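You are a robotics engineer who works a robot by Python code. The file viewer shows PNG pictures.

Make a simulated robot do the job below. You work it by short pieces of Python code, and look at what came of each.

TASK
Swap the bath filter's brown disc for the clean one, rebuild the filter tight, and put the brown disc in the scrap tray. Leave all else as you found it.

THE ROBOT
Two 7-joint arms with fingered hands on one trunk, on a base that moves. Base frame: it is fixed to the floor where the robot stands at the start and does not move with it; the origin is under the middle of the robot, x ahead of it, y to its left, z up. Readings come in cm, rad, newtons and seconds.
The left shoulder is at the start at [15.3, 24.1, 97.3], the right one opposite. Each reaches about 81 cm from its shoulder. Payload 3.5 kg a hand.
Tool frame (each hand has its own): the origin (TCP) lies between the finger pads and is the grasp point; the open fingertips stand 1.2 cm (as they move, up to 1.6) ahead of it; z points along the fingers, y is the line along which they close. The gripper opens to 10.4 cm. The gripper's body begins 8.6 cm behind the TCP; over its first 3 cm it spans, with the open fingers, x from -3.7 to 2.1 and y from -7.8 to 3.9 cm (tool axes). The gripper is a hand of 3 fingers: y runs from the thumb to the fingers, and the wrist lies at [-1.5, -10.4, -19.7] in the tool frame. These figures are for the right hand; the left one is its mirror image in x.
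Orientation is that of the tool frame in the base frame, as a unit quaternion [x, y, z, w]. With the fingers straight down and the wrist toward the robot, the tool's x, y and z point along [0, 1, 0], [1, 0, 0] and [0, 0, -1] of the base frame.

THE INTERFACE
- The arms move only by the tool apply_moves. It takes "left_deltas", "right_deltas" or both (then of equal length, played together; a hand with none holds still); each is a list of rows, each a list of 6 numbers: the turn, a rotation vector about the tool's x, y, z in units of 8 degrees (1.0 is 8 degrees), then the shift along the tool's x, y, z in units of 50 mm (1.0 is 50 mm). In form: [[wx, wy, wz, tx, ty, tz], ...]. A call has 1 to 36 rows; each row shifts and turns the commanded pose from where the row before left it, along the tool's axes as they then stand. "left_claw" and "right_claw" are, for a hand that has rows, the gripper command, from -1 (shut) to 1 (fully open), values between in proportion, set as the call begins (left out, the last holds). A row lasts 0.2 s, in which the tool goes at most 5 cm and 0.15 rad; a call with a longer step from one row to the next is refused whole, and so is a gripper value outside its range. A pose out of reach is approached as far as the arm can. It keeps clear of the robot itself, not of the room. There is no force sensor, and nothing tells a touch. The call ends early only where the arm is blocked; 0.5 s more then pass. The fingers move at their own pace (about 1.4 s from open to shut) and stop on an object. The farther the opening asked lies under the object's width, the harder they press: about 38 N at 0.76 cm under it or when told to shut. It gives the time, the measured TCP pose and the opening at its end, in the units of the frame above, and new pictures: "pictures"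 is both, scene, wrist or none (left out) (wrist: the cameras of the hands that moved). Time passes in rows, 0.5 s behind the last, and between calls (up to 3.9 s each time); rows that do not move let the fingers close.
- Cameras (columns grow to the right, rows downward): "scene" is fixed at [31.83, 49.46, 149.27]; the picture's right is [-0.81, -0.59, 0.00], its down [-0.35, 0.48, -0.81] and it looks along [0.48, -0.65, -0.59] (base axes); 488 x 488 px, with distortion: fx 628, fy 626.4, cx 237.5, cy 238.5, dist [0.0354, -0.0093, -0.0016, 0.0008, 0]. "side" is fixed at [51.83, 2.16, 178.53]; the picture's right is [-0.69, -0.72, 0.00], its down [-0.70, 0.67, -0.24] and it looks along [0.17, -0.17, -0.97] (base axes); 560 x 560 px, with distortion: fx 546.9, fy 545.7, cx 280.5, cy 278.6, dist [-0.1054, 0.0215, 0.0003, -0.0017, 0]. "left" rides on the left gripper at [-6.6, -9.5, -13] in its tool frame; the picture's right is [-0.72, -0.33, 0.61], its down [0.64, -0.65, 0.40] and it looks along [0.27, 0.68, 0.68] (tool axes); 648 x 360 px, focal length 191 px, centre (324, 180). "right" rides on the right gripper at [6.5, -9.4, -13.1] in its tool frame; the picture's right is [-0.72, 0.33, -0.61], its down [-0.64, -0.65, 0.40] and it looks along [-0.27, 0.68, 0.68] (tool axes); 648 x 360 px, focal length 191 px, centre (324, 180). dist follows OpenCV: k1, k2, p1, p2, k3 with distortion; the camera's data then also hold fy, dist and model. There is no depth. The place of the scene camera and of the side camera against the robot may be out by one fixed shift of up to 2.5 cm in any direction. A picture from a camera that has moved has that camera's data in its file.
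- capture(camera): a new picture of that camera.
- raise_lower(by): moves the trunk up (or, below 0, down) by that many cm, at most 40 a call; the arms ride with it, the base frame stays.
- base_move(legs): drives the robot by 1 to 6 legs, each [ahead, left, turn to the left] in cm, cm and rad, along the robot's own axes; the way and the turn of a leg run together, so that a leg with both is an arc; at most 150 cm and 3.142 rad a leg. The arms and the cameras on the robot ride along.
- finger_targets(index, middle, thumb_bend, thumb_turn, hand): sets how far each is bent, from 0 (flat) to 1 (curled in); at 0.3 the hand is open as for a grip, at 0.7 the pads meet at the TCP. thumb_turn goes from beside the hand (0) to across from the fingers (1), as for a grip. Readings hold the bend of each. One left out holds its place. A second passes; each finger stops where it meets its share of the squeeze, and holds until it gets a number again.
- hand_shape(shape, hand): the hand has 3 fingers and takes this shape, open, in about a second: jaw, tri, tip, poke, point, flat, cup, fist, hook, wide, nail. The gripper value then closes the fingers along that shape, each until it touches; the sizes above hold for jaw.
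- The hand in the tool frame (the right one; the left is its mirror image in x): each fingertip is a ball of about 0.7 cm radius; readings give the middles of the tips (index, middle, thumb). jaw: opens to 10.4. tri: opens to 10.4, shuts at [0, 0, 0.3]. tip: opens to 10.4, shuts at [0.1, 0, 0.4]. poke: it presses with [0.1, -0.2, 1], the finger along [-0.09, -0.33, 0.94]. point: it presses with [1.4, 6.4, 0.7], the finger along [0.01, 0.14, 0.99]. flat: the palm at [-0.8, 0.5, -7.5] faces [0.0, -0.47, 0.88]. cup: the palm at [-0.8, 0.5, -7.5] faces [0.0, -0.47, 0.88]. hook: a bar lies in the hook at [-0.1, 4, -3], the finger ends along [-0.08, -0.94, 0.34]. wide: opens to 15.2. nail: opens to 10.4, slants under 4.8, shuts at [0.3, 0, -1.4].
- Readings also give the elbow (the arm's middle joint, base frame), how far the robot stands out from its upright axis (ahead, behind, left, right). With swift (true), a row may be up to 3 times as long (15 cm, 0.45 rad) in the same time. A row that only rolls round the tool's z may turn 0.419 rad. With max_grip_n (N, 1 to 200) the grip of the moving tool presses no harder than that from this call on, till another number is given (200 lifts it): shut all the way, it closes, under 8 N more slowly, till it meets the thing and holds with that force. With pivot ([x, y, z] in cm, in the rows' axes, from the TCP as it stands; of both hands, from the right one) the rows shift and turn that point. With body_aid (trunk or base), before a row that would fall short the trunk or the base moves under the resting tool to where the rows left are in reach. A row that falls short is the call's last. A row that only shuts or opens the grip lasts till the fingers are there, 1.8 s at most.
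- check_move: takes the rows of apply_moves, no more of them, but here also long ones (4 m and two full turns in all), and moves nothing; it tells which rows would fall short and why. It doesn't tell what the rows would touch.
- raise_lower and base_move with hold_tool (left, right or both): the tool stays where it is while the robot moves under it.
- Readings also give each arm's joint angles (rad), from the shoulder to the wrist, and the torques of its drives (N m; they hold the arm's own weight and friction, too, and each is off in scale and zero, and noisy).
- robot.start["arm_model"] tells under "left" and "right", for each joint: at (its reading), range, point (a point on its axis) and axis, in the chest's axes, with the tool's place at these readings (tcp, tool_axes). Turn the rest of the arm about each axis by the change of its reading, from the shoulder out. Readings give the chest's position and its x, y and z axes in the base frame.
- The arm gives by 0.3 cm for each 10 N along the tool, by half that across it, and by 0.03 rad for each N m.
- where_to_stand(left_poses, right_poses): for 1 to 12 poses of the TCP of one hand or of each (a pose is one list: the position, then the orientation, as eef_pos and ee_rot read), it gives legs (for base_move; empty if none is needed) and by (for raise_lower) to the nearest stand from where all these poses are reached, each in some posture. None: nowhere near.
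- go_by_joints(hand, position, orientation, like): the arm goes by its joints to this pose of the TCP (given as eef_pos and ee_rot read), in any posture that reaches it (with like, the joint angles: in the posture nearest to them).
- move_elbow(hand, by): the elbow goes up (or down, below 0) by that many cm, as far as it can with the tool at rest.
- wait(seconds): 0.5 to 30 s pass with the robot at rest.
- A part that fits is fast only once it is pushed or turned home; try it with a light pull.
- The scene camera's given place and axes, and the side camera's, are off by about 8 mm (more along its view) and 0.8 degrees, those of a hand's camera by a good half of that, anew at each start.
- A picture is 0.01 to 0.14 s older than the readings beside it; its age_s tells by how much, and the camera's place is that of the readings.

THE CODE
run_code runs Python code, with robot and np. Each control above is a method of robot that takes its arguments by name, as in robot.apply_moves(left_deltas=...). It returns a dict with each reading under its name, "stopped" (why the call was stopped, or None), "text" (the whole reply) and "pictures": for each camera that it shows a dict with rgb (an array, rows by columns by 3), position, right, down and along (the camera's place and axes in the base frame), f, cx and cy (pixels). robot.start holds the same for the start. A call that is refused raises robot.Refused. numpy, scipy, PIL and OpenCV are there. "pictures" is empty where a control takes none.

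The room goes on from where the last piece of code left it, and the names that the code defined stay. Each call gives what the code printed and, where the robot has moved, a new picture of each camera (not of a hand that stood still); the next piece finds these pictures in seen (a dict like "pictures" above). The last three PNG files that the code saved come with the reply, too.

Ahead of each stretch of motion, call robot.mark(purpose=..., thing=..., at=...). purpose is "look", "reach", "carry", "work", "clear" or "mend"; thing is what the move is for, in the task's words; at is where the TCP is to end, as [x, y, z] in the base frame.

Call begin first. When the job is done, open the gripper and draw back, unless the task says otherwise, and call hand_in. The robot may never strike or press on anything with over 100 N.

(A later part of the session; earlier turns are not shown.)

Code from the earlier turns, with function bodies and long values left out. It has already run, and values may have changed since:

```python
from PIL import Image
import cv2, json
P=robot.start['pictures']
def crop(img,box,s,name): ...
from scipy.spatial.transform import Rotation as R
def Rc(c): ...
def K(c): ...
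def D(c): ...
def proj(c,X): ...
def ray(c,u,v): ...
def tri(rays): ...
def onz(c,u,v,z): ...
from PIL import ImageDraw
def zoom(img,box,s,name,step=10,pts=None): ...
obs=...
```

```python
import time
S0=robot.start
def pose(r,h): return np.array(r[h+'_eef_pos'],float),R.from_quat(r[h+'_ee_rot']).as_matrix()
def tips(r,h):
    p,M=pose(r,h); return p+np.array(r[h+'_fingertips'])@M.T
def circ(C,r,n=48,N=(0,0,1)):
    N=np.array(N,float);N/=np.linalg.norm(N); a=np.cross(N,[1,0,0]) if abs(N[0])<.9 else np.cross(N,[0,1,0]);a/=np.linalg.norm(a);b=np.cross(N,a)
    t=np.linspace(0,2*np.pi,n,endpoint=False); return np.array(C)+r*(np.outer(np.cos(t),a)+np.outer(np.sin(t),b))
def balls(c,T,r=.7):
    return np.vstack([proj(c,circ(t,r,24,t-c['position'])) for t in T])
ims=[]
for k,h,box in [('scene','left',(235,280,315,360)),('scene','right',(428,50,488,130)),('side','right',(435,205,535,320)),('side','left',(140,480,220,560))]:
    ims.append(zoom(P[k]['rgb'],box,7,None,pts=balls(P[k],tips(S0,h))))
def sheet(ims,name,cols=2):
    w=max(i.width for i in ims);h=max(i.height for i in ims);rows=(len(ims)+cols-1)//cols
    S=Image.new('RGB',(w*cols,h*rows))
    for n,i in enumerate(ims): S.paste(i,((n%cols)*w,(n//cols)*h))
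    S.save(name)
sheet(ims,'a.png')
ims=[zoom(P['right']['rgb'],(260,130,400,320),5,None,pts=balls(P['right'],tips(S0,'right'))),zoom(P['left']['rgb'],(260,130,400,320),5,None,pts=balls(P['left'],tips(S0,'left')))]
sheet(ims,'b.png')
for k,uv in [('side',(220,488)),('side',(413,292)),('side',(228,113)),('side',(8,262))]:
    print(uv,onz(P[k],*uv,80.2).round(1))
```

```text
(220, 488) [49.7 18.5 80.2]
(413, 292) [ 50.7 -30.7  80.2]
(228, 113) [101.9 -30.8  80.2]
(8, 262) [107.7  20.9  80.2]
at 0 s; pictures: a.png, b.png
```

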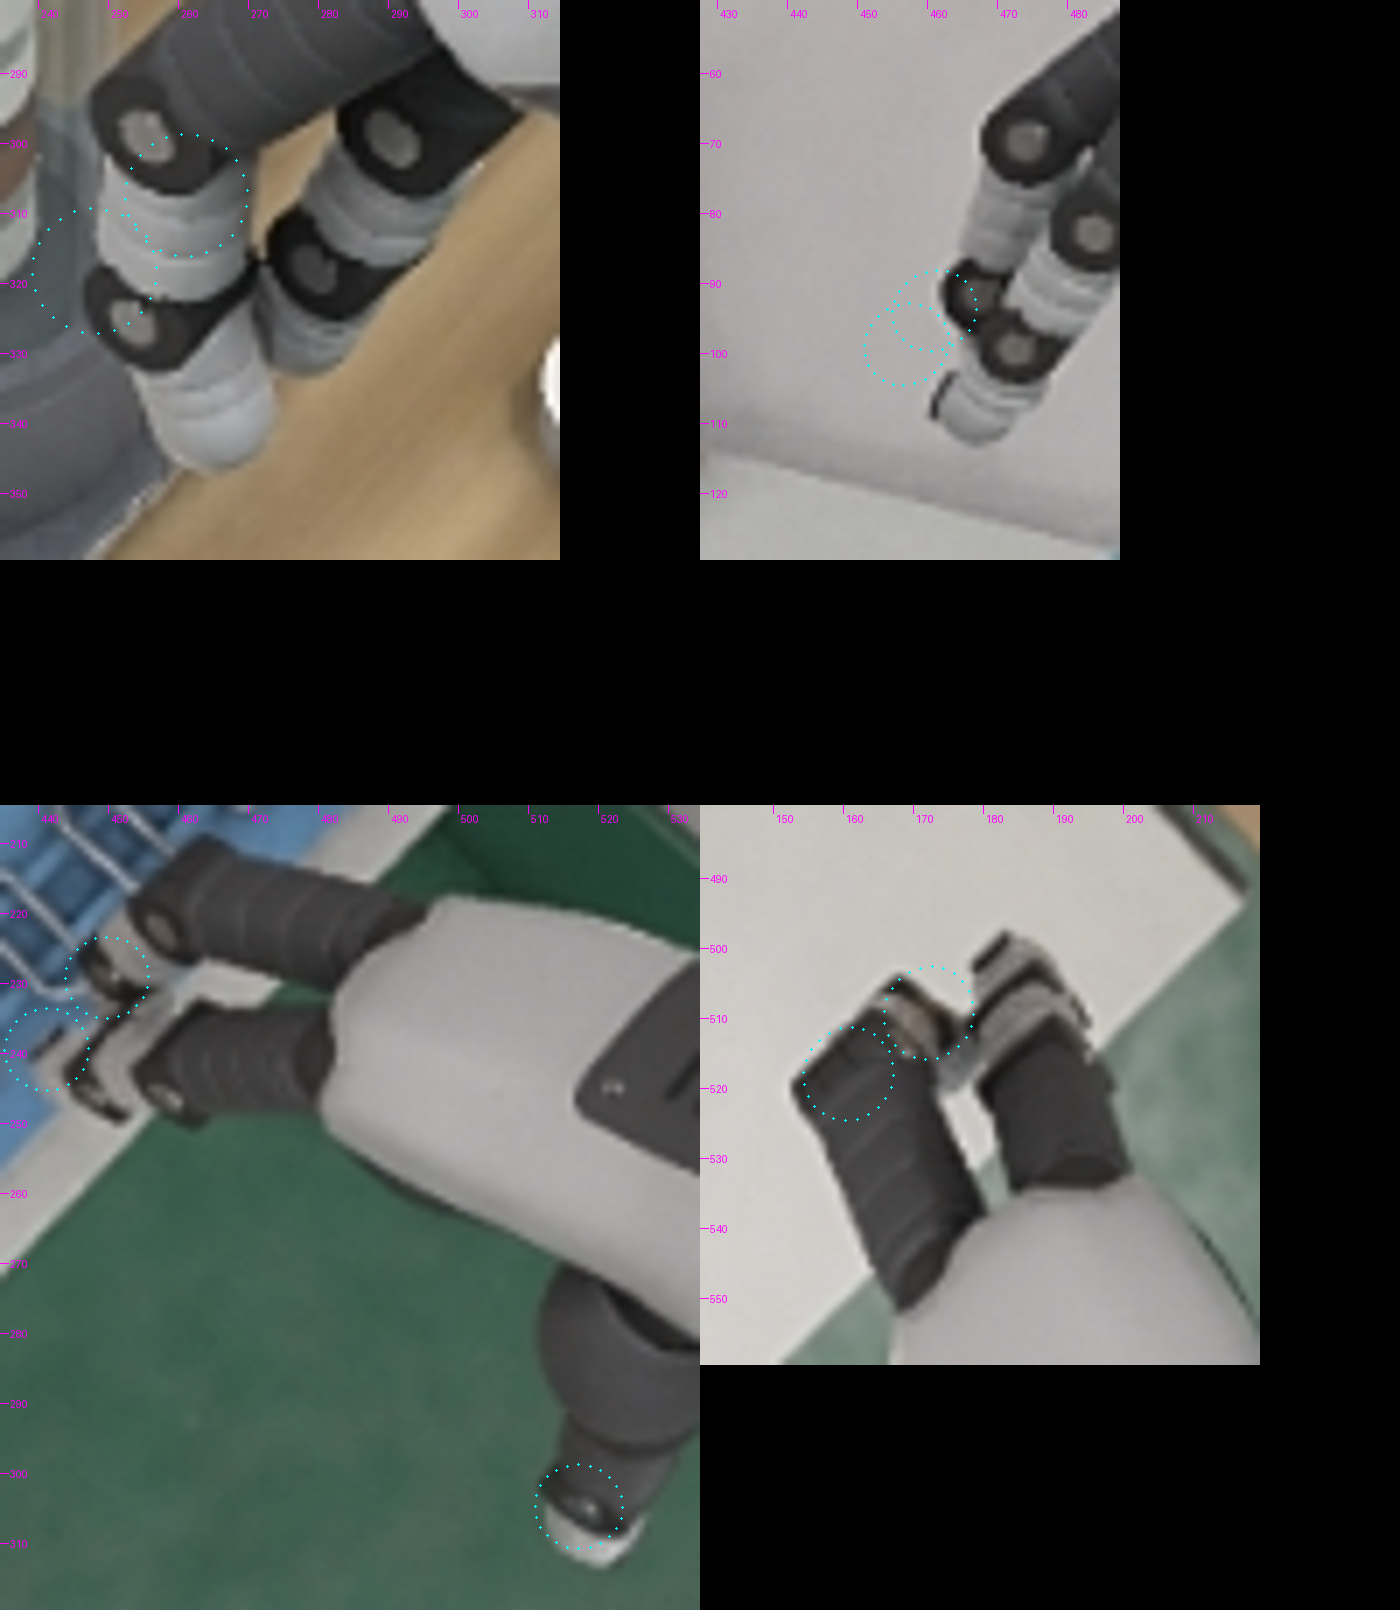

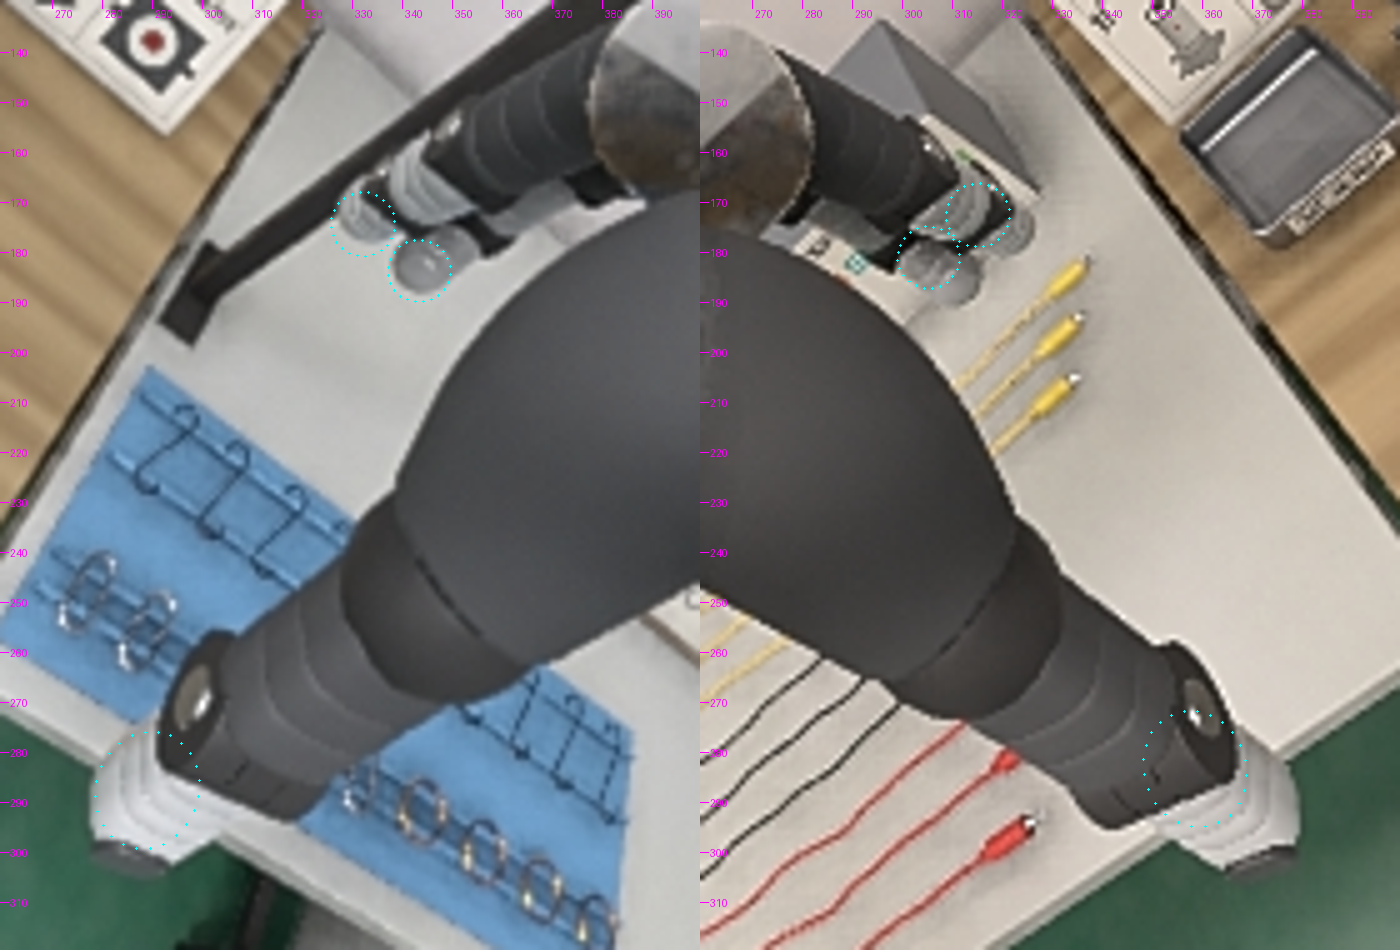

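```python
from scipy.optimize import least_squares
import copy
# general bundle: corrections are (rotvec, shift) in the camera's own axes
CAL={k:np.zeros(6) for k in ['scene','side','left','right']}
def fix(c,k,cal=None):
    x=(cal or CAL)[k]; M=Rc(c); U,_,Vt=np.linalg.svd(M); M=U@Vt
    c2=dict(c); c2['position']=np.array(c['position'],float)+M@x[3:]; M2=M@R.from_rotvec(x[:3]).as_matrix()
    c2['right'],c2['down'],c2['along']=M2.T; return c2
obs['disc']['scene']=(330.6,335.0); obs['pBL'].pop('left')
known=[('scene',tips(S0,'left')[1],(265.2,337.6),1.),('scene',tips(S0,'left')[0],(278.0,324.7),1.5),('scene',tips(S0,'right')[0],(466.9,107.8),1),
('right',tips(S0,'right')[0],(332.9,172.5),.7),('right',tips(S0,'right')[1],(343.9,182.1),.7),
('left',tips(S0,'left')[0],(320.5,174.9),.7),('left',tips(S0,'left')[1],(309.5,184.9),.7),
('side',tips(S0,'right')[2],(519,307),2.5)]
names=list(obs); X0=np.array([tri([ray(P[k],*uv) for k,uv in obs[n].items()])[0] for n in names])
ks=list(CAL)
def res(x):
    cal={k:x[6*i:6*i+6] for i,k in enumerate(ks)}; sh=x[24:27]; X=x[27:].reshape(-1,3); r=[]
    C={k:fix(P[k],k,cal) for k in ks}
    for n,Xn in zip(names,X):
        for k,uv in obs[n].items(): r+=list((proj(C[k],Xn)[0]-uv)/.5)
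    for k,Xk,uv,s in known: r+=list((proj(C[k],Xk)[0]-uv)/s)
    for k in ks:
        if k in('scene','side'): r+=list(cal[k][:3]/.012)+list((Rc(P[k])@cal[k][3:]-sh)/.8)
        else: r+=list(cal[k][:3]/.007)+list(cal[k][3:]/.4)
    r+=list(sh/1.5)
    g=dict(zip(names,X)); r+=[(g['pFL'][2]-g['pFR'][2])/.05,(g['pFL'][2]-g['pBL'][2])/.05,(g['bLR'][2]-g['bLL'][2])/.05]
    r+=list(((g['pFR']+g['pBL'])/2-g['nut'])[:2]/.1)
    return np.array(r)
s=least_squares(res,np.r_[np.zeros(27),X0.ravel()])
for i,k in enumerate(ks): CAL[k]=s.x[6*i:6*i+6]; print(k,np.degrees(CAL[k][:3]).round(2),CAL[k][3:].round(2))
print(s.x[24:27],s.cost); G=dict(zip(names,s.x[27:].reshape(-1,3)))
for n in G: print(n,G[n].round(2))
C={k:fix(P[k],k) for k in ks}
c=C['scene']; ax=G['nut'][:2]
def front(c,v,r,ax=ax):
    # height of a circle of radius r whose near edge shows at row v
    zs=np.arange(75,105,.02); d=c['position'][:2]-ax; d/=np.linalg.norm(d)
    vv=proj(c,np.c_[np.tile(ax+r*d,(len(zs),1)),zs])[:,1]; return zs[np.argmin(abs(vv-v))]
def rad(c,wpx,z): return wpx/2*((np.r_[ax,z]-c['position'])@c['along'])/c['f']
print('r red',rad(c,26.3,101),'yellow',rad(c,19.3,99),'hub',rad(c,26,98),'ring',rad(c,64.5,97),'disc',rad(c,38.3,92),'black',rad(c,22.5,95),'hole',rad(c,5.3,101))
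for n,v,r in [('red top',232.3,1.75),('red bottom',237.8,1.75),('yel top',240.5,1.3),('yel bot',243.2,1.3),('hub top',244.8,1.75),('hub bot',253.5,1.75),('ring top',266.7,4.4),('ringbot',271.7,4.4),('green top',276.5,2.75),('green bot',282.3,2.75),('d4 bot',290.7,2.75),('d3 top',294.2,2.75),('d3 bot',301.6,2.75),('br top',305.3,2.75),('br bot',312.8,2.75),('d1 top',316.2,2.75),('d1 bot',323.6,2.75),('lowring top',337.2,4.6),('base top',342,4.6),('base bot',358.3,4.7)]:
    print(n,round(front(c,v,r),2))
d=G['disc']; print('clean r',np.linalg.norm(onz(c,312,334,d[2])-onz(c,349.3,337,d[2]))/2, np.linalg.norm(onz(C['side'],294.2,308.2,d[2])-onz(C['side'],325,308.2,d[2]))/2,'hole',np.linalg.norm(onz(c,327,335,d[2])-onz(c,334.4,335,d[2])), front(c,348.3,2.75,d[:2]),front(c,354.7,2.75,d[:2]))
```

```text
scene [-0.36  0.15  0.19] [-1.44 -1.77  0.18]
side [-0.3   0.08  0.14] [-1.05 -0.62 -1.42]
left [ 0.18 -0.08  0.29] [-0.5  -0.27 -0.03]
right [-0.01 -0.13  0.48] [-0.01  0.17  0.19]
[1.21887686 0.20248064 1.24551867] 10.199965704358105
nut [ 76.11  -4.82 101.72]
disc [ 62.14 -13.78  81.76]
pFL [70.06  1.42 80.65]
pFR [ 70.37 -11.27  80.65]
pBL [81.83  1.57 80.67]
bLR [ 86.43 -24.6   80.6 ]
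bLL [85.61 16.95 80.59]
bTR [101.05 -24.11 106.66]
r red 1.7746365485612845 yellow 1.3206568329471888 hub 1.7914880189127154 ring 4.474942630200383 disc 2.7482856823590427 black 1.5824271562954773 hole 0.35762637670626646
red top 101.72
red bottom 100.82
yel top 100.04
yel bot 99.58
hub top 99.64
hub bot 98.16
ring top 98.02
ringbot 97.16
green top 94.92
green bot 93.88
d4 bot 92.32
d3 top 91.68
d3 bot 90.28
br top 89.56
br bot 88.1
d1 top 87.42
d1 bot 85.94
lowring top 85.02
base top 84.04
base bot 80.7
clean r 2.803334183107681 2.816304398447755 hole 1.121350292389013 81.71999999999866 80.33999999999894
at 0 s; pictures: none, as the robot has not moved
```

```python
AM=S0['arm_model']
def fk(h,q,full=False):
    m=AM[h]; Rm=np.eye(3); t=np.zeros(3); pts=[];axs=[]
    for i in range(7):
        a=np.array(m['axis'][i]);a=a/np.linalg.norm(a);p=np.array(m['point'][i])
        pts.append(Rm@p+t);axs.append(Rm@a)
        Ri=R.from_rotvec(a*(q[i]-m['at'][i])).as_matrix(); t=t+Rm@(p-Ri@p); Rm=Rm@Ri
    p=Rm@np.array(m['tcp'])+t; M=Rm@np.array(m['tool_axes']).T
    return (p,M,np.array(pts),np.array(axs)) if full else (p,M)
def ik(h,p,M,q0,it=60,margin=.06,center=.05):
    q=np.array(q0,float); rg=np.array(AM[h]['range']); lo=rg[:,0]+margin;hi=rg[:,1]-margin; mid=(lo+hi)/2; half=(hi-lo)/2
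    for n in range(it):
        pp,MM,pts,axs=fk(h,q,True)
        e=np.r_[(p-pp)/30,R.from_matrix(M@MM.T).as_rotvec()]
        J=np.vstack([np.cross(axs,pp-pts).T/30,axs.T])
        u=(q-mid)/half; w=1/(1+8*u**8)
        Jp=np.diag(w)@J.T@np.linalg.inv(J@np.diag(w)@J.T+1e-4*np.eye(6))
        dq=Jp@e+(np.eye(7)-Jp@J)@(-center*u**5)*(n<it-6)
        q=np.clip(q+dq*min(1,.4/max(abs(dq).max(),1e-9)),lo,hi)
    return q,np.linalg.norm(e)
M0=np.array([[0,1,0],[1,0,0],[0,0,-1.]]).T
def ori(yaw,tilt=0,h='right',pitch=0):
    # yaw about base z (deg, + = left); tilt about tool y lifts the index side
    s=1 if h=='right' else -1
    return R.from_euler('z',yaw,degrees=True).as_matrix()@M0@R.from_euler('y',s*tilt,degrees=True).as_matrix()@R.from_euler('x',pitch,degrees=True).as_matrix()
print(ori(0,30).round(2))
def tochest(p,M,cp,pitch,head=0):
    A=R.from_euler('ZY',[head,pitch],degrees=True).as_matrix(); return A.T@(np.array(p)-cp),A.T@M
def quat(M): return R.from_matrix(M).as_quat().tolist()
for poses in ([[76.1,-4.8,101.3]+quat(ori(y)) for y in (-60,0,60,120)],[[76.1,-4.8,101.3]+quat(ori(y)) for y in range(0,360,30)]):
    print(robot.where_to_stand(right_poses=poses)['text'])
print(robot.check_move(right_deltas=[[0,0,0,21.4/5,28.7/5,16/5]])['text'])
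```

```text
[[ 0.    1.    0.  ]
 [ 0.87  0.    0.5 ]
 [ 0.5   0.   -0.87]]
legs: [[22.5, 0.0, 0.0], [0.0, 0.0, 0.262]]
by: 0.0
legs: [[30.0, 0.0, 0.0], [0.0, 0.0, 0.262]]
by: 10.0
every row is in reach
right fingertips at the last pose, as now bent (base frame): [[81.9, -4.2, 101.0], [82.0, -5.9, 100.9], [70.2, -4.8, 101.1]]
at 0 s; pictures: scene, side
```

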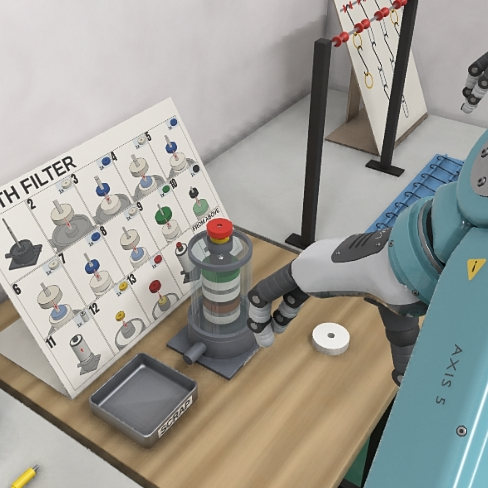

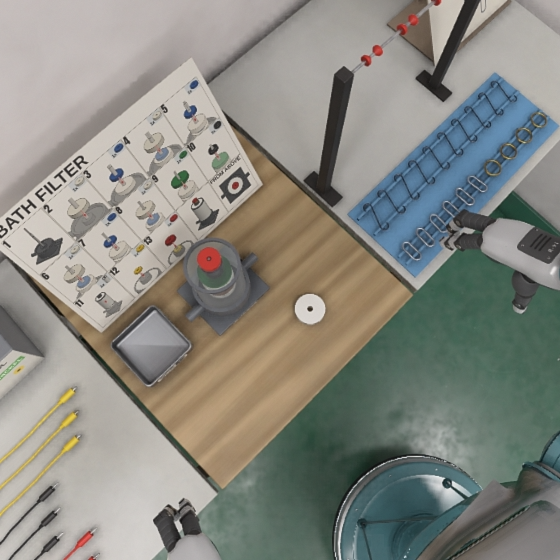

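```python
print('post top',tri([ray(C['side'],345,73),ray(C['scene'],323,41)]))
print('post base',onz(C['side'],323,190,80.4))
for uv in [(152.5,306),(191,345),(150,386),(111.5,345)]: print('tray rim',onz(C['side'],*uv,83.3).round(1))
print(tri([ray(C['side'],191,345),ray(C['scene'],197.5,386)]),tri([ray(C['side'],111.5,345),ray(C['scene'],90,401)]))
def yawrange(h,p,cp,pitch,head=0):
    q0=np.array(AM[h]['at']); 
    q,e=ik(h,*tochest(p,ori(0),cp,pitch,head),q0,120)
    out=[]
    for sg in(-1,1):
        qq=q.copy();y=0
        while abs(y)<300:
            q2,e=ik(h,*tochest(p,ori(y+sg*15),cp,pitch,head),qq,14)
            if e>.01:break
            qq=q2;y+=sg*15
        out.append(y)
    return out,q.round(2)
t=time.time()
for cp,pt in [((30,0,115),10),((30,0,125),5),((35,0,115),10),((35,0,125),5),((35,8,125),5),((35,8,135),0),((40,8,125),5),((40,0,125),5),((35,8,110),15)]:
    print(cp,pt,yawrange('right',(76.1,-4.8,101.3),np.array(cp),pt),yawrange('right',(76.1,-4.8,96),np.array(cp),pt)[0])
print(time.time()-t)
```

```text
post top (array([ 77.70536654, -32.80902027, 118.28603997]), [0.02157247340684616, 0.021572473406882054])
post base [ 77.32288211 -32.38575064  80.4       ]
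tray rim [81.9  6.7 83.3]
tray rim [71.8  6.4 83.3]
tray rim [71.4 16.4 83.3]
tray rim [81.6 16.8 83.3]
(array([71.87124502,  6.35469163, 82.64188192]), [0.07842916177323961, 0.0784291617732099]) (array([81.77454386, 16.82332006, 82.78963031]), [0.004907946062839871, 0.00490794606285485])
(30, 0, 115) 10 ([-105, 45], array([ 2.1 ,  0.41, -1.76,  1.89, -1.93,  1.37, -1.59])) [-120, 45]
(30, 0, 125) 5 ([-120, 45], array([ 1.81,  0.39, -1.87,  1.91, -2.19,  1.31, -1.47])) [-120, 60]
(35, 0, 115) 10 ([-300, 60], array([ 2.17,  0.42, -1.78,  2.08, -1.9 ,  1.42, -1.43])) [-285, 60]
(35, 0, 125) 5 ([-285, 60], array([ 1.85,  0.39, -1.9 ,  2.1 , -2.2 ,  1.39, -1.3 ])) [-285, 60]
(35, 8, 125) 5 ([-285, 45], array([ 1.77,  0.7 , -1.84,  2.24, -2.28,  1.38, -1.47])) [-285, 60]
(35, 8, 135) 0 ([-300, 60], array([ 1.48,  0.64, -1.98,  2.12, -2.57,  1.28, -1.37])) [-300, 60]
(40, 8, 125) 5 ([-285, 60], array([ 1.81,  0.7 , -1.89,  2.42, -2.3 ,  1.47, -1.32])) [-300, 60]
(40, 0, 125) 5 ([-270, 60], array([ 1.91,  0.35, -1.94,  2.27, -2.19,  1.45, -1.12])) [-270, 75]
(35, 8, 110) 15 ([-300, 45], array([ 2.3 ,  0.71, -1.66,  2.16, -1.8 ,  1.47, -1.67])) [-300, 45]
9.39625883102417
at 0 s; pictures: none, as the robot has not moved
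```

```python
tests=[((76.1,-4.8,101.3),45,0),((76.1,-4.8,101.3),-60,0),((76.1,-4.8,101.3),-135,0),((76.1,-4.8,118),0,0),((76.1,-4.8,89),0,28),((76.1,-4.8,104),0,28),((62.1,-13.8,81.2),0,28),((62.1,-13.8,81.2),-30,28),((76.7,11.6,82),0,28),((60,-3,81.2),0,28),((62,-22,81),0,0),((70,-22,81),0,0),((60,9,95),0,0)]
rg=np.array(AM['right']['range'])
for cp,pt,hd in [((27,0,120),5,20),((27,0,128),0,20),((30,0,125),0,10),((25,3,125),0,20)]:
    print(cp,pt,hd); q=np.array(AM['right']['at'])
    for p,y,tl in tests:
        pc,Mc=tochest(p,ori(y,tl),np.array(cp),pt,hd)
        q,e=ik('right',pc,Mc,q,60,center=.15)
        el=fk('right',q,True)[2][3]; el=R.from_euler('ZY',[hd,pt],degrees=True).apply(el)+cp
        print('  ',p,y,tl,q.round(2),round(e,3),'margin',np.minimum(q-rg[:,0],rg[:,1]-q).min().round(2),'elbow',el.round(0))
```

```text
(27, 0, 120) 5 20
   (76.1, -4.8, 101.3) 45 0 [ 1.81  1.08 -1.71  2.1  -1.91  1.01 -2.43] 0.0 margin 0.41 elbow [ 61. -40. 122.]
   (76.1, -4.8, 101.3) -60 0 [ 2.13  0.41 -2.15  1.77 -1.53  1.7  -0.54] 0.0 margin 0.31 elbow [ 65. -22. 131.]
   (76.1, -4.8, 101.3) -135 0 [ 2.01  0.27 -2.24  1.13 -0.86  1.88  0.21] 0.0 margin 0.13 elbow [ 66. -18. 128.]
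   (76.1, -4.8, 118) 0 0 [ 2.36  0.78 -1.81  1.96 -1.66  1.57 -1.68] 0.0 margin 0.43 elbow [ 61. -34. 134.]
   (76.1, -4.8, 89) 0 28 [ 0.58  1.   -0.82  2.16 -2.67  1.07 -1.58] 0.0 margin 0.19 elbow [ 55. -41. 105.]
   (76.1, -4.8, 104) 0 28 [ 1.36  1.17 -1.2   2.29 -2.22  1.22 -1.47] 0.0 margin 0.22 elbow [ 59. -42. 117.]
   (62.1, -13.8, 81.2) 0 28 [-0.56  0.29  0.17  2.4  -2.71  0.98 -2.54] 0.0 margin 0.11 elbow [ 26. -36.  95.]
   (62.1, -13.8, 81.2) -30 28 [-0.54 -0.34  0.23  2.45 -2.8   1.02 -2.65] 0.386 margin 0.06 elbow [ 20. -18.  95.]
   (76.7, 11.6, 82) 0 28 [ 1.44  0.47 -2.    1.7  -2.79  0.93 -0.76] 0.0 margin 0.07 elbow [ 66. -23. 113.]
   (60, -3, 81.2) 0 28 [ 1.57  0.6  -2.51  2.45 -2.8   1.45 -0.21] 0.47 margin 0.06 elbow [ 66. -28. 115.]
   (62, -22, 81) 0 0 [ 0.73  1.43 -1.61  2.45 -2.8   1.31 -1.27] 0.42 margin 0.06 elbow [ 51. -48. 114.]
   (70, -22, 81) 0 0 [ 0.11  1.29 -0.68  2.28 -2.8   1.17 -1.66] 0.119 margin 0.06 elbow [ 49. -48. 110.]
   (60, 9, 95) 0 0 [ 2.    0.08 -2.02  2.17 -1.95  1.53 -0.67] 0.0 margin 0.35 elbow [ 64. -12. 129.]
(27, 0, 128) 0 20
   (76.1, -4.8, 101.3) 45 0 [ 1.53  1.06 -1.76  2.07 -2.16  0.87 -2.34] 0.0 margin 0.44 elbow [ 62. -39. 127.]
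   (76.1, -4.8, 101.3) -60 0 [ 1.81  0.41 -2.12  1.74 -1.71  1.67 -0.46] 0.0 margin 0.33 elbow [ 67. -22. 133.]
   (76.1, -4.8, 101.3) -135 0 [ 1.72  0.28 -2.16  1.1  -1.01  1.8   0.24] 0.0 margin 0.21 elbow [ 67. -17. 131.]
   (76.1, -4.8, 118) 0 0 [ 2.09  0.82 -1.84  2.1  -1.86  1.52 -1.54] 0.0 margin 0.42 elbow [ 63. -34. 138.]
   (76.1, -4.8, 89) 0 28 [ 0.09  0.65 -0.42  1.97 -2.8   1.   -1.98] 0.013 margin 0.06 elbow [ 47. -37. 104.]
   (76.1, -4.8, 104) 0 28 [ 0.86  1.13 -1.04  2.25 -2.48  1.14 -1.48] 0.0 margin 0.26 elbow [ 58. -42. 119.]
   (62.1, -13.8, 81.2) 0 28 [-0.63  0.27  0.09  2.12 -2.72  0.71 -2.63] 0.0 margin 0.15 elbow [ 26. -35. 103.]
   (62.1, -13.8, 81.2) -30 28 [-0.57 -0.34  0.35  2.19 -2.8   0.72 -2.82] 0.214 margin 0.06 elbow [ 21. -18. 102.]
   (76.7, 11.6, 82) 0 28 [ 1.33  0.28 -2.29  1.45 -2.8   0.78 -0.41] 0.151 margin 0.06 elbow [ 66. -18. 119.]
   (60, -3, 81.2) 0 28 [ 1.32  0.43 -2.51  2.19 -2.8   1.4  -0.02] 0.502 margin 0.06 elbow [ 66. -23. 119.]
   (62, -22, 81) 0 0 [ 1.05  1.19 -2.23  2.31 -2.8   1.29 -0.98] 0.585 margin 0.06 elbow [ 56. -44. 120.]
   (70, -22, 81) 0 0 [ 0.16  1.17 -0.97  2.06 -2.8   1.05 -1.55] 0.332 margin 0.06 elbow [ 50. -46. 115.]
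   (60, 9, 95) 0 0 [ 1.64  0.06 -2.11  2.07 -2.2   1.57 -0.64] 0.0 margin 0.43 elbow [ 65. -11. 129.]
(30, 0, 125) 0 10
   (76.1, -4.8, 101.3) 45 0 [ 1.65  0.83 -1.81  2.04 -2.05  0.88 -2.35] 0.0 margin 0.47 elbow [ 62. -40. 126.]
   (76.1, -4.8, 101.3) -60 0 [ 1.89  0.18 -2.1   1.68 -1.61  1.65 -0.51] 0.0 margin 0.36 elbow [ 65. -21. 133.]
   (76.1, -4.8, 101.3) -135 0 [ 1.78  0.03 -2.19  1.   -0.92  1.84  0.18] 0.0 margin 0.17 elbow [ 65. -17. 130.]
   (76.1, -4.8, 118) 0 0 [ 2.14  0.6  -1.79  1.99 -1.75  1.46 -1.58] 0.0 margin 0.52 elbow [ 61. -34. 139.]
   (76.1, -4.8, 89) 0 28 [ 0.49  0.75 -0.92  2.   -2.78  1.02 -1.72] 0.0 margin 0.09 elbow [ 52. -40. 105.]
   (76.1, -4.8, 104) 0 28 [ 1.28  0.95 -1.39  2.23 -2.39  1.14 -1.42] 0.0 margin 0.29 elbow [ 59. -43. 120.]
   (62.1, -13.8, 81.2) 0 28 [-0.54  0.33 -0.06  2.21 -2.75  0.85 -2.61] 0.0 margin 0.11 elbow [ 26. -35.  99.]
   (62.1, -13.8, 81.2) -30 28 [-0.63 -0.34  0.17  2.29 -2.8   0.83 -2.86] 0.267 margin 0.06 elbow [ 20. -16. 100.]
   (76.7, 11.6, 82) 0 28 [ 1.33  0.16 -2.19  1.48 -2.8   0.81 -0.6 ] 0.054 margin 0.06 elbow [ 65. -21. 116.]
   (60, -3, 81.2) 0 28 [ 1.4   0.3  -2.51  2.25 -2.8   1.38 -0.1 ] 0.443 margin 0.06 elbow [ 65. -26. 118.]
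   (62, -22, 81) 0 0 [ 1.09  1.12 -2.15  2.37 -2.8   1.3  -1.16] 0.483 margin 0.06 elbow [ 53. -47. 117.]
   (70, -22, 81) 0 0 [ 0.81  1.12 -1.62  2.12 -2.8   1.11 -1.48] 0.237 margin 0.06 elbow [ 52. -47. 114.]
   (60, 9, 95) 0 0 [ 1.7  -0.11 -2.02  2.05 -2.12  1.57 -0.71] 0.0 margin 0.29 elbow [ 64. -12. 128.]
(25, 3, 125) 0 20
   (76.1, -4.8, 101.3) 45 0 [ 1.66  1.14 -1.82  2.04 -1.98  0.85 -2.52] 0.0 margin 0.48 elbow [ 58. -38. 126.]
   (76.1, -4.8, 101.3) -60 0 [ 1.88  0.51 -2.12  1.77 -1.72  1.69 -0.56] 0.0 margin 0.32 elbow [ 64. -22. 132.]
   (76.1, -4.8, 101.3) -135 0 [ 1.8   0.33 -2.2   1.09 -1.    1.84  0.16] 0.0 margin 0.17 elbow [ 65. -16. 130.]
   (76.1, -4.8, 118) 0 0 [ 2.13  0.91 -1.81  2.04 -1.81  1.53 -1.7 ] 0.0 margin 0.48 elbow [ 59. -34. 135.]
   (76.1, -4.8, 89) 0 28 [ 0.16  0.83 -0.45  2.   -2.67  0.97 -1.93] 0.0 margin 0.19 elbow [ 48. -37. 104.]
   (76.1, -4.8, 104) 0 28 [ 0.85  1.21 -0.91  2.22 -2.32  1.11 -1.61] 0.0 margin 0.3 elbow [ 55. -41. 118.]
   (62.1, -13.8, 81.2) 0 28 [-0.64  0.44  0.15  2.17 -2.62  0.75 -2.53] 0.0 margin 0.24 elbow [ 27. -36. 102.]
   (62.1, -13.8, 81.2) -30 28 [-0.51 -0.34  0.41  2.28 -2.8   0.88 -2.78] 0.207 margin 0.06 elbow [ 21. -15.  99.]
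   (76.7, 11.6, 82) 0 28 [ 1.2   0.52 -1.95  1.56 -2.8   0.8  -0.79] 0.121 margin 0.06 elbow [ 63. -22. 114.]
   (60, -3, 81.2) 0 28 [-0.52 -0.17  0.1   2.22 -2.8   0.96 -2.89] 0.128 margin 0.06 elbow [ 22. -19.  98.]
   (62, -22, 81) 0 0 [-0.6   0.25  0.26  2.29 -2.8   1.12 -2.79] 0.243 margin 0.06 elbow [ 25. -31.  99.]
   (70, -22, 81) 0 0 [-0.36  0.87 -0.12  2.07 -2.8   1.06 -2.18] 0.144 margin 0.06 elbow [ 39. -42. 106.]
   (60, 9, 95) 0 0 [ 1.73  0.2  -2.09  2.19 -2.19  1.57 -0.69] 0.0 margin 0.33 elbow [ 64. -12. 128.]
at 0 s; pictures: none, as the robot has not moved
```

```python
def unit(v): v=np.array(v,float); return v/np.linalg.norm(v)
def rot(a,t): return R.from_rotvec(np.multiply.outer(t,a)).as_matrix()
def sub1(a,u,v):
    u=u-np.multiply.outer(u@a,a); v=v-np.multiply.outer(v@a,a)
    return np.arctan2(np.cross(u,v)@a,(u*v).sum(-1))
def dec3(Rs,a1,a2,a3,q2at,sgn):
    # Rs = rot(a1,t1) rot(a2,t2) rot(a3,t3)
    v=Rs@a3; cc=v@a1
    A=a1@a3-(a1@a2)*(a2@a3); B=a1@np.cross(a2,a3); D0=(a1@a2)*(a2@a3)
    ph=np.arctan2(B,A); t2=ph+sgn*np.arccos(np.clip((cc-D0)/np.hypot(A,B),-1,1))
    R2=rot(a2,t2); t1=sub1(a1,R2@a3,v); R3=np.transpose(rot(a1,t1)@R2,(0,2,1))@Rs
    b=unit(np.cross(a3,a2)); t3=sub1(a3,np.tile(b,(len(t2),1)),R3@b); return t1,t2,t3
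wrap=lambda a:(a+np.pi)%(2*np.pi)-np.pi
def aik(h,p,M,n=72,s2=None,s6=None):
    m=AM[h]; a=[unit(x) for x in m['axis']]; pt=np.array(m['point']); at=np.array(m['at']); Sh=pt[1];W0=pt[5];E=pt[3]
    Mt=np.array(m['tool_axes']).T; U,_,Vt=np.linalg.svd(Mt);Mt=U@Vt
    Rt=M@Mt.T; W=p+Rt@(W0-np.array(m['tcp'])); d=np.linalg.norm(W-Sh)
    q4=np.linspace(.2,2.9,100); Ws=E+rot(a[3],q4-at[3])@(W0-E); ds=np.linalg.norm(Ws-Sh,axis=1); i=np.argmax(ds)
    if d>ds[i] or d<ds[-1]: return None
    q4=np.interp(-d,-ds[i:],q4[i:]); R4=rot(a[3],q4-at[3]); w=unit(E+R4@(W0-E)-Sh); u=unit(W-Sh)
    k=np.cross(w,u); R0=rot(unit(k),np.arctan2(np.linalg.norm(k),w@u)); Rs=rot(u,np.linspace(-np.pi,np.pi,n,endpoint=False))@R0
    t1,t2,t3=dec3(Rs,a[0],a[1],a[2],at[1],s2 or SG[h][0]); Rw=np.transpose(Rs@R4,(0,2,1))@Rt
    t5,t6,t7=dec3(Rw,a[4],a[5],a[6],at[5],s6 or SG[h][1])
    q=np.c_[t1,t2,t3,np.full(n,q4-at[3]),t5,t6,t7]+at; rg=np.array(m['range']); mid=rg.mean(1); q=wrap(q-mid)+mid
    return q,np.minimum(q-rg[:,0],rg[:,1]-q).min(1),Sh+Rs@(E-Sh)
SG={}
for h in AM:
    p,M=fk(h,AM[h]['at']); best=min((np.abs(aik(h,p,M,360,s2,s6)[0]-AM[h]['at']).max(1).min(),s2,s6) for s2 in(1,-1) for s6 in (1,-1)); print(best); SG[h]=best[1:]
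def marg(h,p,M,cp,pt,hd):
    r=aik(h,*tochest(p,M,np.array(cp,float),pt,hd),36)
    if r is None: return -1
    return r[1].max()
tests=[((76.1,-4.8,101.3),45,0),((76.1,-4.8,101.3),-135,0),((76.1,-4.8,96),-135,0),((76.1,-4.8,118),0,0),((76.1,-4.8,89),0,28),((76.1,-4.8,104),0,28),((62.1,-13.8,81.2),0,28),((76.7,11.6,82),0,28),((62,-3,81.2),0,28),((62,-22,81),0,0),((70,-22,81),0,0),((60,9,95),0,0)]
out=[]
for x in (20,24,28,32):
  for y in (-4,4,12):
    for z,pt in ((100,20),(108,12),(108,0),(114,5),(120,0)):
      for hd in (0,20):
        ms=[marg('right',p,ori(yw,tl),(x,y,z),pt,hd) for p,yw,tl in tests]; out.append((min(ms),x,y,z,pt,hd,np.round(ms,2)))
out.sort(key=lambda o:-o[0])
for o in out[:25]: print(round(o[0],2),*o[1:])
```

```text
(np.float64(5.0060132499529786e-05), -1, -1)
(np.float64(7.023859026311641e-05), -1, 1)
0.12 20 12 120 0 20 [0.21 0.15 0.17 0.5  0.61 0.5  0.39 0.17 0.27 0.25 0.32 0.12]
0.1 20 12 114 5 20 [0.19 0.15 0.15 0.39 0.54 0.53 0.27 0.3  0.13 0.2  0.45 0.1 ]
0.07 28 12 120 0 0 [0.07 0.11 0.17 0.65 0.55 0.5  0.39 0.16 0.2  0.18 0.27 0.18]
0.06 32 12 120 0 0 [0.19 0.19 0.26 0.54 0.46 0.33 0.29 0.06 0.17 0.16 0.21 0.08]
0.02 20 4 114 5 20 [0.19 0.02 0.12 0.45 0.53 0.52 0.16 0.3  0.05 0.09 0.31 0.33]
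0.02 28 12 114 5 0 [0.02 0.05 0.1  0.53 0.54 0.52 0.24 0.29 0.13 0.16 0.41 0.16]
0.02 20 12 108 0 20 [0.19 0.09 0.16 0.4  0.51 0.6  0.17 0.44 0.02 0.11 0.39 0.13]
0.01 24 12 120 0 20 [0.14 0.14 0.21 0.45 0.46 0.34 0.29 0.07 0.19 0.22 0.27 0.01]
0.01 20 12 108 12 20 [0.18 0.07 0.16 0.3  0.51 0.61 0.16 0.46 0.01 0.11 0.38 0.14]
0.01 32 12 114 5 0 [0.13 0.15 0.18 0.49 0.37 0.36 0.13 0.19 0.01 0.05 0.29 0.06]
-0.01 20 4 120 0 20 [ 0.26  0.12  0.14  0.51  0.41  0.49  0.31  0.16 -0.01  0.01  0.16  0.35]
-0.01 24 12 114 5 20 [ 0.16  0.05  0.13  0.36  0.38  0.37  0.16  0.2   0.02  0.08  0.32 -0.01]
-0.04 28 4 120 0 20 [ 0.34  0.17  0.25  0.45  0.24  0.16  0.12 -0.   -0.   -0.04  0.01  0.19]
-0.04 24 4 114 5 20 [ 0.32  0.06  0.11  0.41  0.36  0.35  0.04  0.21 -0.04 -0.04  0.22  0.24]
-0.04 24 4 120 0 20 [ 0.41  0.13  0.17  0.51  0.32  0.32  0.21  0.07 -0.03 -0.04  0.08  0.26]
-0.05 32 4 120 0 20 [ 0.18  0.22  0.3   0.32  0.16  0.01  0.05 -0.05  0.04 -0.05 -0.04  0.13]
-0.06 28 12 108 0 0 [ 0.04 -0.06  0.03  0.52  0.5   0.59  0.13  0.44  0.01  0.08  0.36  0.19]
-0.07 28 12 108 12 0 [ 0.05 -0.07  0.03  0.4   0.5   0.6   0.13  0.45  0.01  0.07  0.35  0.2 ]
-0.07 28 4 120 0 0 [ 0.32  0.02  0.06  0.63  0.37  0.5   0.3   0.18 -0.07 -0.04  0.13  0.39]
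-0.07 28 12 120 0 20 [ 0.2   0.17  0.24  0.37  0.31  0.18  0.24 -0.02  0.1   0.14  0.25 -0.07]
-0.1 28 12 114 5 20 [ 0.16  0.08  0.16  0.33  0.22  0.21  0.07  0.11 -0.09 -0.01  0.2  -0.1 ]
-0.1 32 4 114 5 0 [ 0.38  0.06  0.16  0.53  0.38  0.36  0.03  0.24 -0.1  -0.05  0.21  0.32]
-0.11 32 4 120 0 0 [ 0.47  0.16  0.19  0.63  0.29  0.33  0.2   0.09 -0.11 -0.11  0.05  0.3 ]
-0.11 24 12 108 0 20 [ 0.16  0.08  0.06  0.32  0.34  0.44  0.05  0.36 -0.11 -0.01  0.24  0.03]
-0.12 24 12 108 12 20 [ 0.13  0.07  0.05  0.27  0.34  0.44  0.05  0.37 -0.12 -0.01  0.24  0.03]
at 0 s; pictures: none, as the robot has not moved
```

```python
spots=[((76.1,-4.8,101.3),0),((76.1,-4.8,96),0),((76.1,-4.8,118),0),((76.1,-4.8,89),28),((76.1,-4.8,104),28),((62.1,-13.8,81.2),28),((76.7,11.6,82),28),((62,-3,81.2),28),((62,-22,81),0),((62,-3,81),0),((72,-22,81),0),((60,9,95),0),((72,-22,95),0)]
ys=list(range(-150,91,15))
def table(cp,pt,hd,h='right',spots=spots):
    print(cp,pt,hd); print(' '*28,' '.join('%4d'%y for y in ys))
    for p,tl in spots:
        print('%-24s%3d '%(p,tl),' '.join('%4d'%round(100*max(0,marg(h,p,ori(y,tl,h),cp,pt,hd))) for y in ys))
table((20,8,118),3,20); table((20,8,108),10,20); table((26,8,116),5,0); table((24,0,100),20,10)
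```

```text
(20, 8, 118) 3 20
                             -150 -135 -120 -105  -90  -75  -60  -45  -30  -15    0   15   30   45   60   75   90
(76.1, -4.8, 101.3)       0     6   12   13   18   21   23   32   38   40   54   53   54   54   10   18   51   76
(76.1, -4.8, 96)          0    16   13   17   24   28   29   31   43   45   55   52   53   59   15   24   53   86
(76.1, -4.8, 118)         0     0    0    0    5    4   14   24   28   33   46   49   57   35   14   20   48   54
(76.1, -4.8, 89)         28    16   20   27   31   32   33   45   29   21   27   54   72   26   38   63   71   39
(76.1, -4.8, 104)        28     2    6   13   18   22   32   37   36   34   39   49   64   24   30   37   55   32
(62.1, -13.8, 81.2)      28    34   31   26   19   22   20   13    0    0   20   30   40   25   65   73   89   78
(76.7, 11.6, 82)         28     0    0    0   19   35   42   48   39   30   18   19   50   52   34   60    0    0
(62, -3, 81.2)           28    34   32   29   24   24   24   27   19    0    0   14   32   45   25   50   71   80
(62, -22, 81)             0    34   39   31   33   31   32   28   20    8    1   16   28   36   46   56   67   78
(62, -3, 81)              0    47   39   38   35   36   31   36   30   32   25   14    3   14   29   37   47   57
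(72, -22, 81)             0    33   37   35   35   43   41   52   39   27   23   31   50   40   57   89  110   96
(60, 9, 95)               0    36   33   29   31   33   34   37   39   40   30   22   16   15   17   22   31   19
(72, -22, 95)             0    30   25   17   20   17   26   27   40   36   35   38   37   42   44   53   85   67
(20, 8, 108) 10 20
                             -150 -135 -120 -105  -90  -75  -60  -45  -30  -15    0   15   30   45   60   75   90
(76.1, -4.8, 101.3)       0     0    0    9    6   15   20   23   32   40   45   55   64   42   15   16   50   61
(76.1, -4.8, 96)          0     0   12    5   10   14   23   30   32   44   48   56   57   49   14   15   51   71
(76.1, -4.8, 118)         0     0    0    0    0    7    6   14   21   23   31   32   42   23   17   22   41   30
(76.1, -4.8, 89)         28     3   13   19   22   23   31   39   35   34   39   49   63   24   30   45   62   38
(76.1, -4.8, 104)        28     0    0    7   15   19   24   37   42   45   49   59   67   32   31   31   42    5
(62.1, -13.8, 81.2)      28    21   24   17   19    9    0    0    0    0    0    9   23   37   36   51   71   70
(76.7, 11.6, 82)         28     0    0    0   23   30   37   41   50   48   40   45   71   61   22   40   66    0
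(62, -3, 81.2)           28    28   26   24   30   22   18    5    0    0    0    0   12   25   14   24   51   64
(62, -22, 81)             0    19   18   17   14   16   13   11    4    0    0    4   11   20   30   41   53   61
(62, -3, 81)              0    35   30   30   34   27   33   29   25   15    8    4    3    6   12   21   25   42
(72, -22, 81)             0    31   26   18   27   24   28   34   43   38   37   40   41   41   44   64   95   76
(60, 9, 95)               0    25   24   22   21   28   29   37   38   43   33   24   19   18   20   25   17   19
(72, -22, 95)             0    32   22   19   13   13   16   15   23   29   37   40   32   38   40   47   64   48
(26, 8, 116) 5 0
                             -150 -135 -120 -105  -90  -75  -60  -45  -30  -15    0   15   30   45   60   75   90
(76.1, -4.8, 101.3)       0     0    0    7   19   28   36   40   43   55   61   65   66   53    8   28   57   77
(76.1, -4.8, 96)          0     0    1   12   20   26   34   43   48   50   66   63   64   60   15   26   59   84
(76.1, -4.8, 118)         0     0    0    0    0    7   19   30   42   49   53   59   63   32    7   32   55   55
(76.1, -4.8, 89)         28     0   17   25   32   35   37   47   40   32   35   59   73   16   43   61   63    0
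(76.1, -4.8, 104)        28     0    6   21   31   38   41   46   48   46   50   59   68   25   28   48   51    0
(62.1, -13.8, 81.2)      28    31   31   26   23   25   23   15    0    0   15   29   41   16   38   63   81   73
(76.7, 11.6, 82)         28     0    0    0    0    0   18   32   37   34   29   30   61   41   36   47    0    0
(62, -3, 81.2)           28    28   29   28   28   30   24   31   22    5    0   11   34   47   19   40   63   74
(62, -22, 81)             0    38   30   36   29   35   30   31   24   20   11   19   27   35   42   56   67   78
(62, -3, 81)              0    43   37   36   37   36   35   37   36   38   31   26   15   21   33   41   45   60
(72, -22, 81)             0    29   35   36   36   36   46   46   46   35   33   36   56   36   49   71  106   84
(60, 9, 95)               0    24   19   15   16   16   20   22   26   35   42   33   28   26   28   33   25   27
(72, -22, 95)             0    14   20   24   24   29   36   35   48   43   41   43   49   13   23   58   83   73
(24, 0, 100) 20 10
                             -150 -135 -120 -105  -90  -75  -60  -45  -30  -15    0   15   30   45   60   75   90
(76.1, -4.8, 101.3)       0     0    0    0    0    0   10   22   25   29   37   43   51   50   18   14   38   57
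(76.1, -4.8, 96)          0     0    0    0    0    8   20   29   30   35   44   50   59   57   22   19   38   62
(76.1, -4.8, 118)         0     0    0    0    0    0    0    0    0   15   18   23   28   15    6   27    0    0
(76.1, -4.8, 89)         28     0    0   11   23   31   35   39   49   48   49   55   67   49   12   35   52   32
(76.1, -4.8, 104)        28     0    0    0    7   16   18   25   30   42   52   65   71   49   16   26   25    0
(62.1, -13.8, 81.2)      28    25   25   29   30   23    8    0    0    0    0    0    6   20   17   16   42   63
(76.7, 11.6, 82)         28     0    0    0    0    0   13   28   41   54   65   70   81   75   20   32    0    0
(62, -3, 81.2)           28    20   21   22   29   30   39   25   12    2    0    1    9   21   36   14   32   54
(62, -22, 81)             0    27   23   19   23   27   22   14    5    0    0    0    0    3   11   10   34   45
(62, -3, 81)              0    31   28   29   33   32   38   40   43   37   27   20   16   15   19   25    5   31
(72, -22, 81)             0    17   13   21   18   28   25   36   34   36   32   32   35   39   12   24   61   81
(60, 9, 95)               0     0    0    0    0    0    7   15   19   23   32   37   45   53   55   58   25   24
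(72, -22, 95)             0     8    0    3    7   17   18   17   18   31   31   45   50   28    2   22   47   49
at 0 s; pictures: none, as the robot has not moved
```

```python
ys=list(range(-120,241,20))
SG0=dict(SG); SG['right']=(-1,-1)
def table(cp,pt,hd,h='right',spots=spots,j7=False):
    print(h,cp,pt,hd); print(' '*28,' '.join('%4d'%y for y in ys))
    for p,tl in spots:
        print('%-24s%3d '%(p,tl),' '.join('%4d'%round(100*max(0,marg(h,p,ori(y,tl,h),cp,pt,hd))) for y in ys))
table((20,8,118),3,20); table((24,4,116),5,0); table((24,0,108),10,10);table((28,0,120),3,0)
SG.update(SG0)
ys=list(range(-240,121,20))
table((24,-10,116),5,0,'left')
```

```text
26   21   23   13   11   17   30   47   66   86   71   58   50   42   37   31   29   28   26
(76.7, 11.6, 82)         28     0   12   20   32   51   80   86  101  109   82    0    0    0    0    0    0    0    0    0
(62, -3, 81.2)           28    29   27   22   27   17   16   23   36   54   74   84   67   56   48   41   33   29   29   29
(62, -22, 81)             0     7   13   23   28   20   18   22   30   42   56   71   81   74   59   49   44   30   14    7
(62, -3, 81)              0    22    4    3   12   31   27   21   21   27   37   50   65   79   79   67   56   48   36   22
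(72, -22, 81)             0    20   25   38   52   56   52   55   64   78   96   91   74   58   44   32   33   41   30   20
(60, 9, 95)               0    24   10    7   14   27   33   22   15   16   22   34   49   66   71   55   43   37   34   24
(72, -22, 95)             0    13   22   25   27   38   35   38   47   61   79   78   57   41   29   21   28   32   19   13
right (24, 4, 116) 5 0
                             -120 -100  -80  -60  -40  -20    0   20   40   60   80  100  120  140  160  180  200  220  240
(76.1, -4.8, 101.3)       0     0   11   27   37   46   58   75   80   88   99   81   62   35    0    0    0    0    0    0
(76.1, -4.8, 96)          0     0   16   29   42   51   60   71   79   87  100   88   69   43    0    0    0    0    0    0
(76.1, -4.8, 118)         0     0    0    7   28   46   54   64   70   75   73   57   26    0    0    0    0    0    0    0
(76.1, -4.8, 89)         28     0    0   12   32   58   64   74   94   99   79    0    0    0    0    0    0    0    0    0
(76.1, -4.8, 104)        28     0    3   12   33   60   59   70   90   90   62    0    0    0    0    0    0    0    0    0
(62.1, -13.8, 81.2)      28    28   27   28   25   18   21   32   49   69   92   73   55   46   36   30   29   31   29   28
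(76.7, 11.6, 82)         28     0    0    0   16   36   52   61   62   51    0    0    0    0    0    0    0    0    0    0
(62, -3, 81.2)           28    19   22   32   27   33   28   33   46   65   88   84   66   49   31   16   13   14   15   19
(62, -22, 81)             0     0    3   17   38   30   24   25   31   42   56   72   85   69   60   47   40   30   14    0
(62, -3, 81)              0     9    0    5   21   37   46   40   37   42   51   65   82   87   70   59   45   39   25    9
(72, -22, 81)             0    16   29   41   46   56   63   63   70   83  101   93   74   52   35    0    0   15    7   16
(60, 9, 95)               0     1    0    7   12   22   31   44   44   43   49   61   76   67   54   40   25   12    5    1
(72, -22, 95)             0    18   26   31   37   52   49   49   56   69   87   75   57   43   24   15    9    9    6   18
right (24, 0, 108) 10 10
                             -120 -100  -80  -60  -40  -20    0   20   40   60   80  100  120  140  160  180  200  220  240
(76.1, -4.8, 101.3)       0     0    2   18   28   39   49   62   74   81   86   75   61   37    6    0    0    0    0    0
(76.1, -4.8, 96)          0     0    8   24   36   46   54   61   68   74   87   84   66   47   22    0    0    0    0    0
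(76.1, -4.8, 118)         0     0    0    0    9   28   35   44   48   56   57   45    0    0    0    0    0    0    0    0
(76.1, -4.8, 89)         28     7    0    0   19   46   45   52   69   94   82   53    0    0    0    0    0    0    0    7
(76.1, -4.8, 104)        28     0    6   17   34   51   55   62   79   87   62   36    0    0    0    0    0    0    0    0
(62.1, -13.8, 81.2)      28    31   27   19    2    0    0    1   17   36   57   76   62   49   40   30   28   27   30   31
(76.7, 11.6, 82)         28     0    0    5   25   42   63   76   80   76   59    0    0    0    0    0    0    0    0    0
(62, -3, 81.2)           28    23   26   35   30   15    6    8   19   36   58   80   69   54   37   28   24   21   21   23
(62, -22, 81)             0    14    0    3   17    5    0    0    2   12   25   40   54   67   59   44   39   32   29   14
(62, -3, 81)              0    23    5    8   14   29   33   23   18   20   28   41   56   73   72   57   47   40   34   23
(72, -22, 81)             0     1   14   32   32   43   35   34   40   51   66   84   77   61   46   36   27   17    1    1
(60, 9, 95)               0     3    0    9   15   25   34   48   46   43   46   57   71   76   57   40   28   13    6    3
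(72, -22, 95)             0     9   17   26   31   34   36   34   40   51   66   70   59   43   27   15   10    6    0    9
right (28, 0, 120) 3 0
                             -120 -100  -80  -60  -40  -20    0   20   40   60   80  100  120  140  160  180  200  220  240
(76.1, -4.8, 101.3)       0     0   13   23   33   47   60   68   66   72   84   92   78   56   32    0    0    0    0    0
(76.1, -4.8, 96)          0     2   16   26   37   45   55   69   67   73   85   92   81   61   37    0    0    0    0    2
(76.1, -4.8, 118)         0     0    0   11   30   44   55   63   77   84   89   71   50   27    0    0    0    0    0    0
(76.1, -4.8, 89)         28     8    6    9   24   49   59   65   82  100   83   57    0    0    0    0    0    0    0    8
(76.1, -4.8, 104)        28     2    0    0   21   45   47   53   70   94   76   54    0    0    0    0    0    0    0    2
(62.1, -13.8, 81.2)      28    28   25   27   31   23   22   29   42   60   80   85   68   57   44   36   35   34   32   28
(76.7, 11.6, 82)         28     0    0    0    1   24   40   51   54   46    0    0    0    0    0    0    0    0    0    0
(62, -3, 81.2)           28    11   16   17   28   42   35   36   45   61   82   91   73   53   32   16    7    7    8   11
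(62, -22, 81)             0    12    0    7   25   29   22   21   25   33   46   59   73   83   73   58   49   45   29   12
(62, -3, 81)              0    18    0    0   13   29   40   45   41   42   50   61   77   87   75   61   46   36   28   18
(72, -22, 81)             0     2   14   30   41   54   56   54   59   70   85  103   88   69   54   43   29   11    0    2
(60, 9, 95)               0     0    0    0    0    8   17   28   43   44   47   57   65   58   46   33   19    6    0    0
(72, -22, 95)             0     6   15   31   39   43   35   33   39   50   65   82   72   56   42   34   28   17    2    6
left (24, -10, 116) 5 0
                             -240 -220 -200 -180 -160 -140 -120 -100  -80  -60  -40  -20    0   20   40   60   80  100  120
(76.1, -4.8, 101.3)       0     0    0    0    0    0    0   34   65   82   90   91   81   74   61   45   32   17    0    0
(76.1, -4.8, 96)          0     0    0    0    0    0    0   43   70   83   90   91   84   71   58   48   34   20    0    0
(76.1, -4.8, 118)         0     0    0    0    0    0    0    0    0   59   76   75   70   64   54   38   20    0    0    0
(76.1, -4.8, 89)         28     0    0    0    0    0    0    0    0    0   73   92   96   77   69   56   31   11    0    0
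(76.1, -4.8, 104)        28     0    0    0    0    0    0    0    0    0   66   90   91   72   64   58   32   13    5    0
(62.1, -13.8, 81.2)      28     0    0    0    0    0    0    0   45   67   83   75   58   49   50   31   14    9    2    0
(76.7, 11.6, 82)         28     7    4    0    0    0    0    0    0    0    0   92  117   91   74   68   51   32   19    7
(62, -3, 81.2)           28    19   16   13   13   17   31   46   67   83   88   65   46   33   28   33   27   33   23   19
(62, -22, 81)             0     0    0    0    0    0   17   36   47   53   54   49   39   28   15    2    0    0    0    0
(62, -3, 81)              0     9   25   38   47   57   70   85   82   65   51   42   37   40   46   37   20    5    0    9
(72, -22, 81)             0     0    0    0    0    0    0    0   16   36   42   40   34   22    7    0    0    0    0    0
(60, 9, 95)               0     7   24   30   34   46   53   62   58   42   27   14    5    1    5   14   28   11    4    7
(72, -22, 95)             0     0    0    0    0    0    0    0   29   42   47   44   37   25   11    0    0    0    0    0
at 0 s; pictures: none, as the robot has not moved
```

```python
robot.mark(purpose='reach',thing='red nut of the bath filter',at=[76.1,-4.8,101.3])
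r=robot.raise_lower(by=19,hold_tool='both'); print(r['text'])
```

```text
clock: 3.6
left_eef_pos: [46.57, 18.73, 115.16]
left_ee_rot: [0.707, 0.707, 0.0, 0.0]
left_width: 10.39
left_shape: jaw
left_bend: [0.3, 0.3, 0.3, 0.97]
left_fingertips: [[-0.59, 5.79, 0.31], [0.99, 5.96, 0.39], [-0.09, -5.9, 0.15]]
left_joint angles: [2.21, 0.878, -1.473, 2.1, 1.466, -1.599, 1.216]
left_joint torques: [10.15, -2.55, 5.34, -2.77, -0.5, 0.21, 0.12]
left_elbow: [26.62, 45.25, 127.06]
right_eef_pos: [47.36, -26.24, 117.22]
right_ee_rot: [0.707, 0.707, 0.001, 0.0]
right_width: 10.36
right_shape: jaw
right_bend: [0.3, 0.3, 0.3, 0.97]
right_fingertips: [[0.62, 5.79, 0.34], [-1.13, 5.94, 0.36], [-0.02, -5.87, 0.2]]
right_joint angles: [2.306, 1.058, -1.543, 2.018, -1.614, 1.557, -2.183]
right_joint torques: [9.19, -3.9, 5.19, -1.32, -0.44, -0.42, 0.08]
right_elbow: [22.13, -48.9, 126.33]
trunk travel left (down, up): [-26.5, 48.9]
robot x, y, heading: [0.02, 0.06, -0.002]
stands out: [55.0, 24.0, 51.8, 55.4]
chest position: [5.54, -0.05, 117.13]
chest axes: [[0.9877, 0.0, -0.1565], [0.0, 1.0, 0.0], [0.1565, 0.0, 0.9877]]
at 4 s; pictures: scene, side
```

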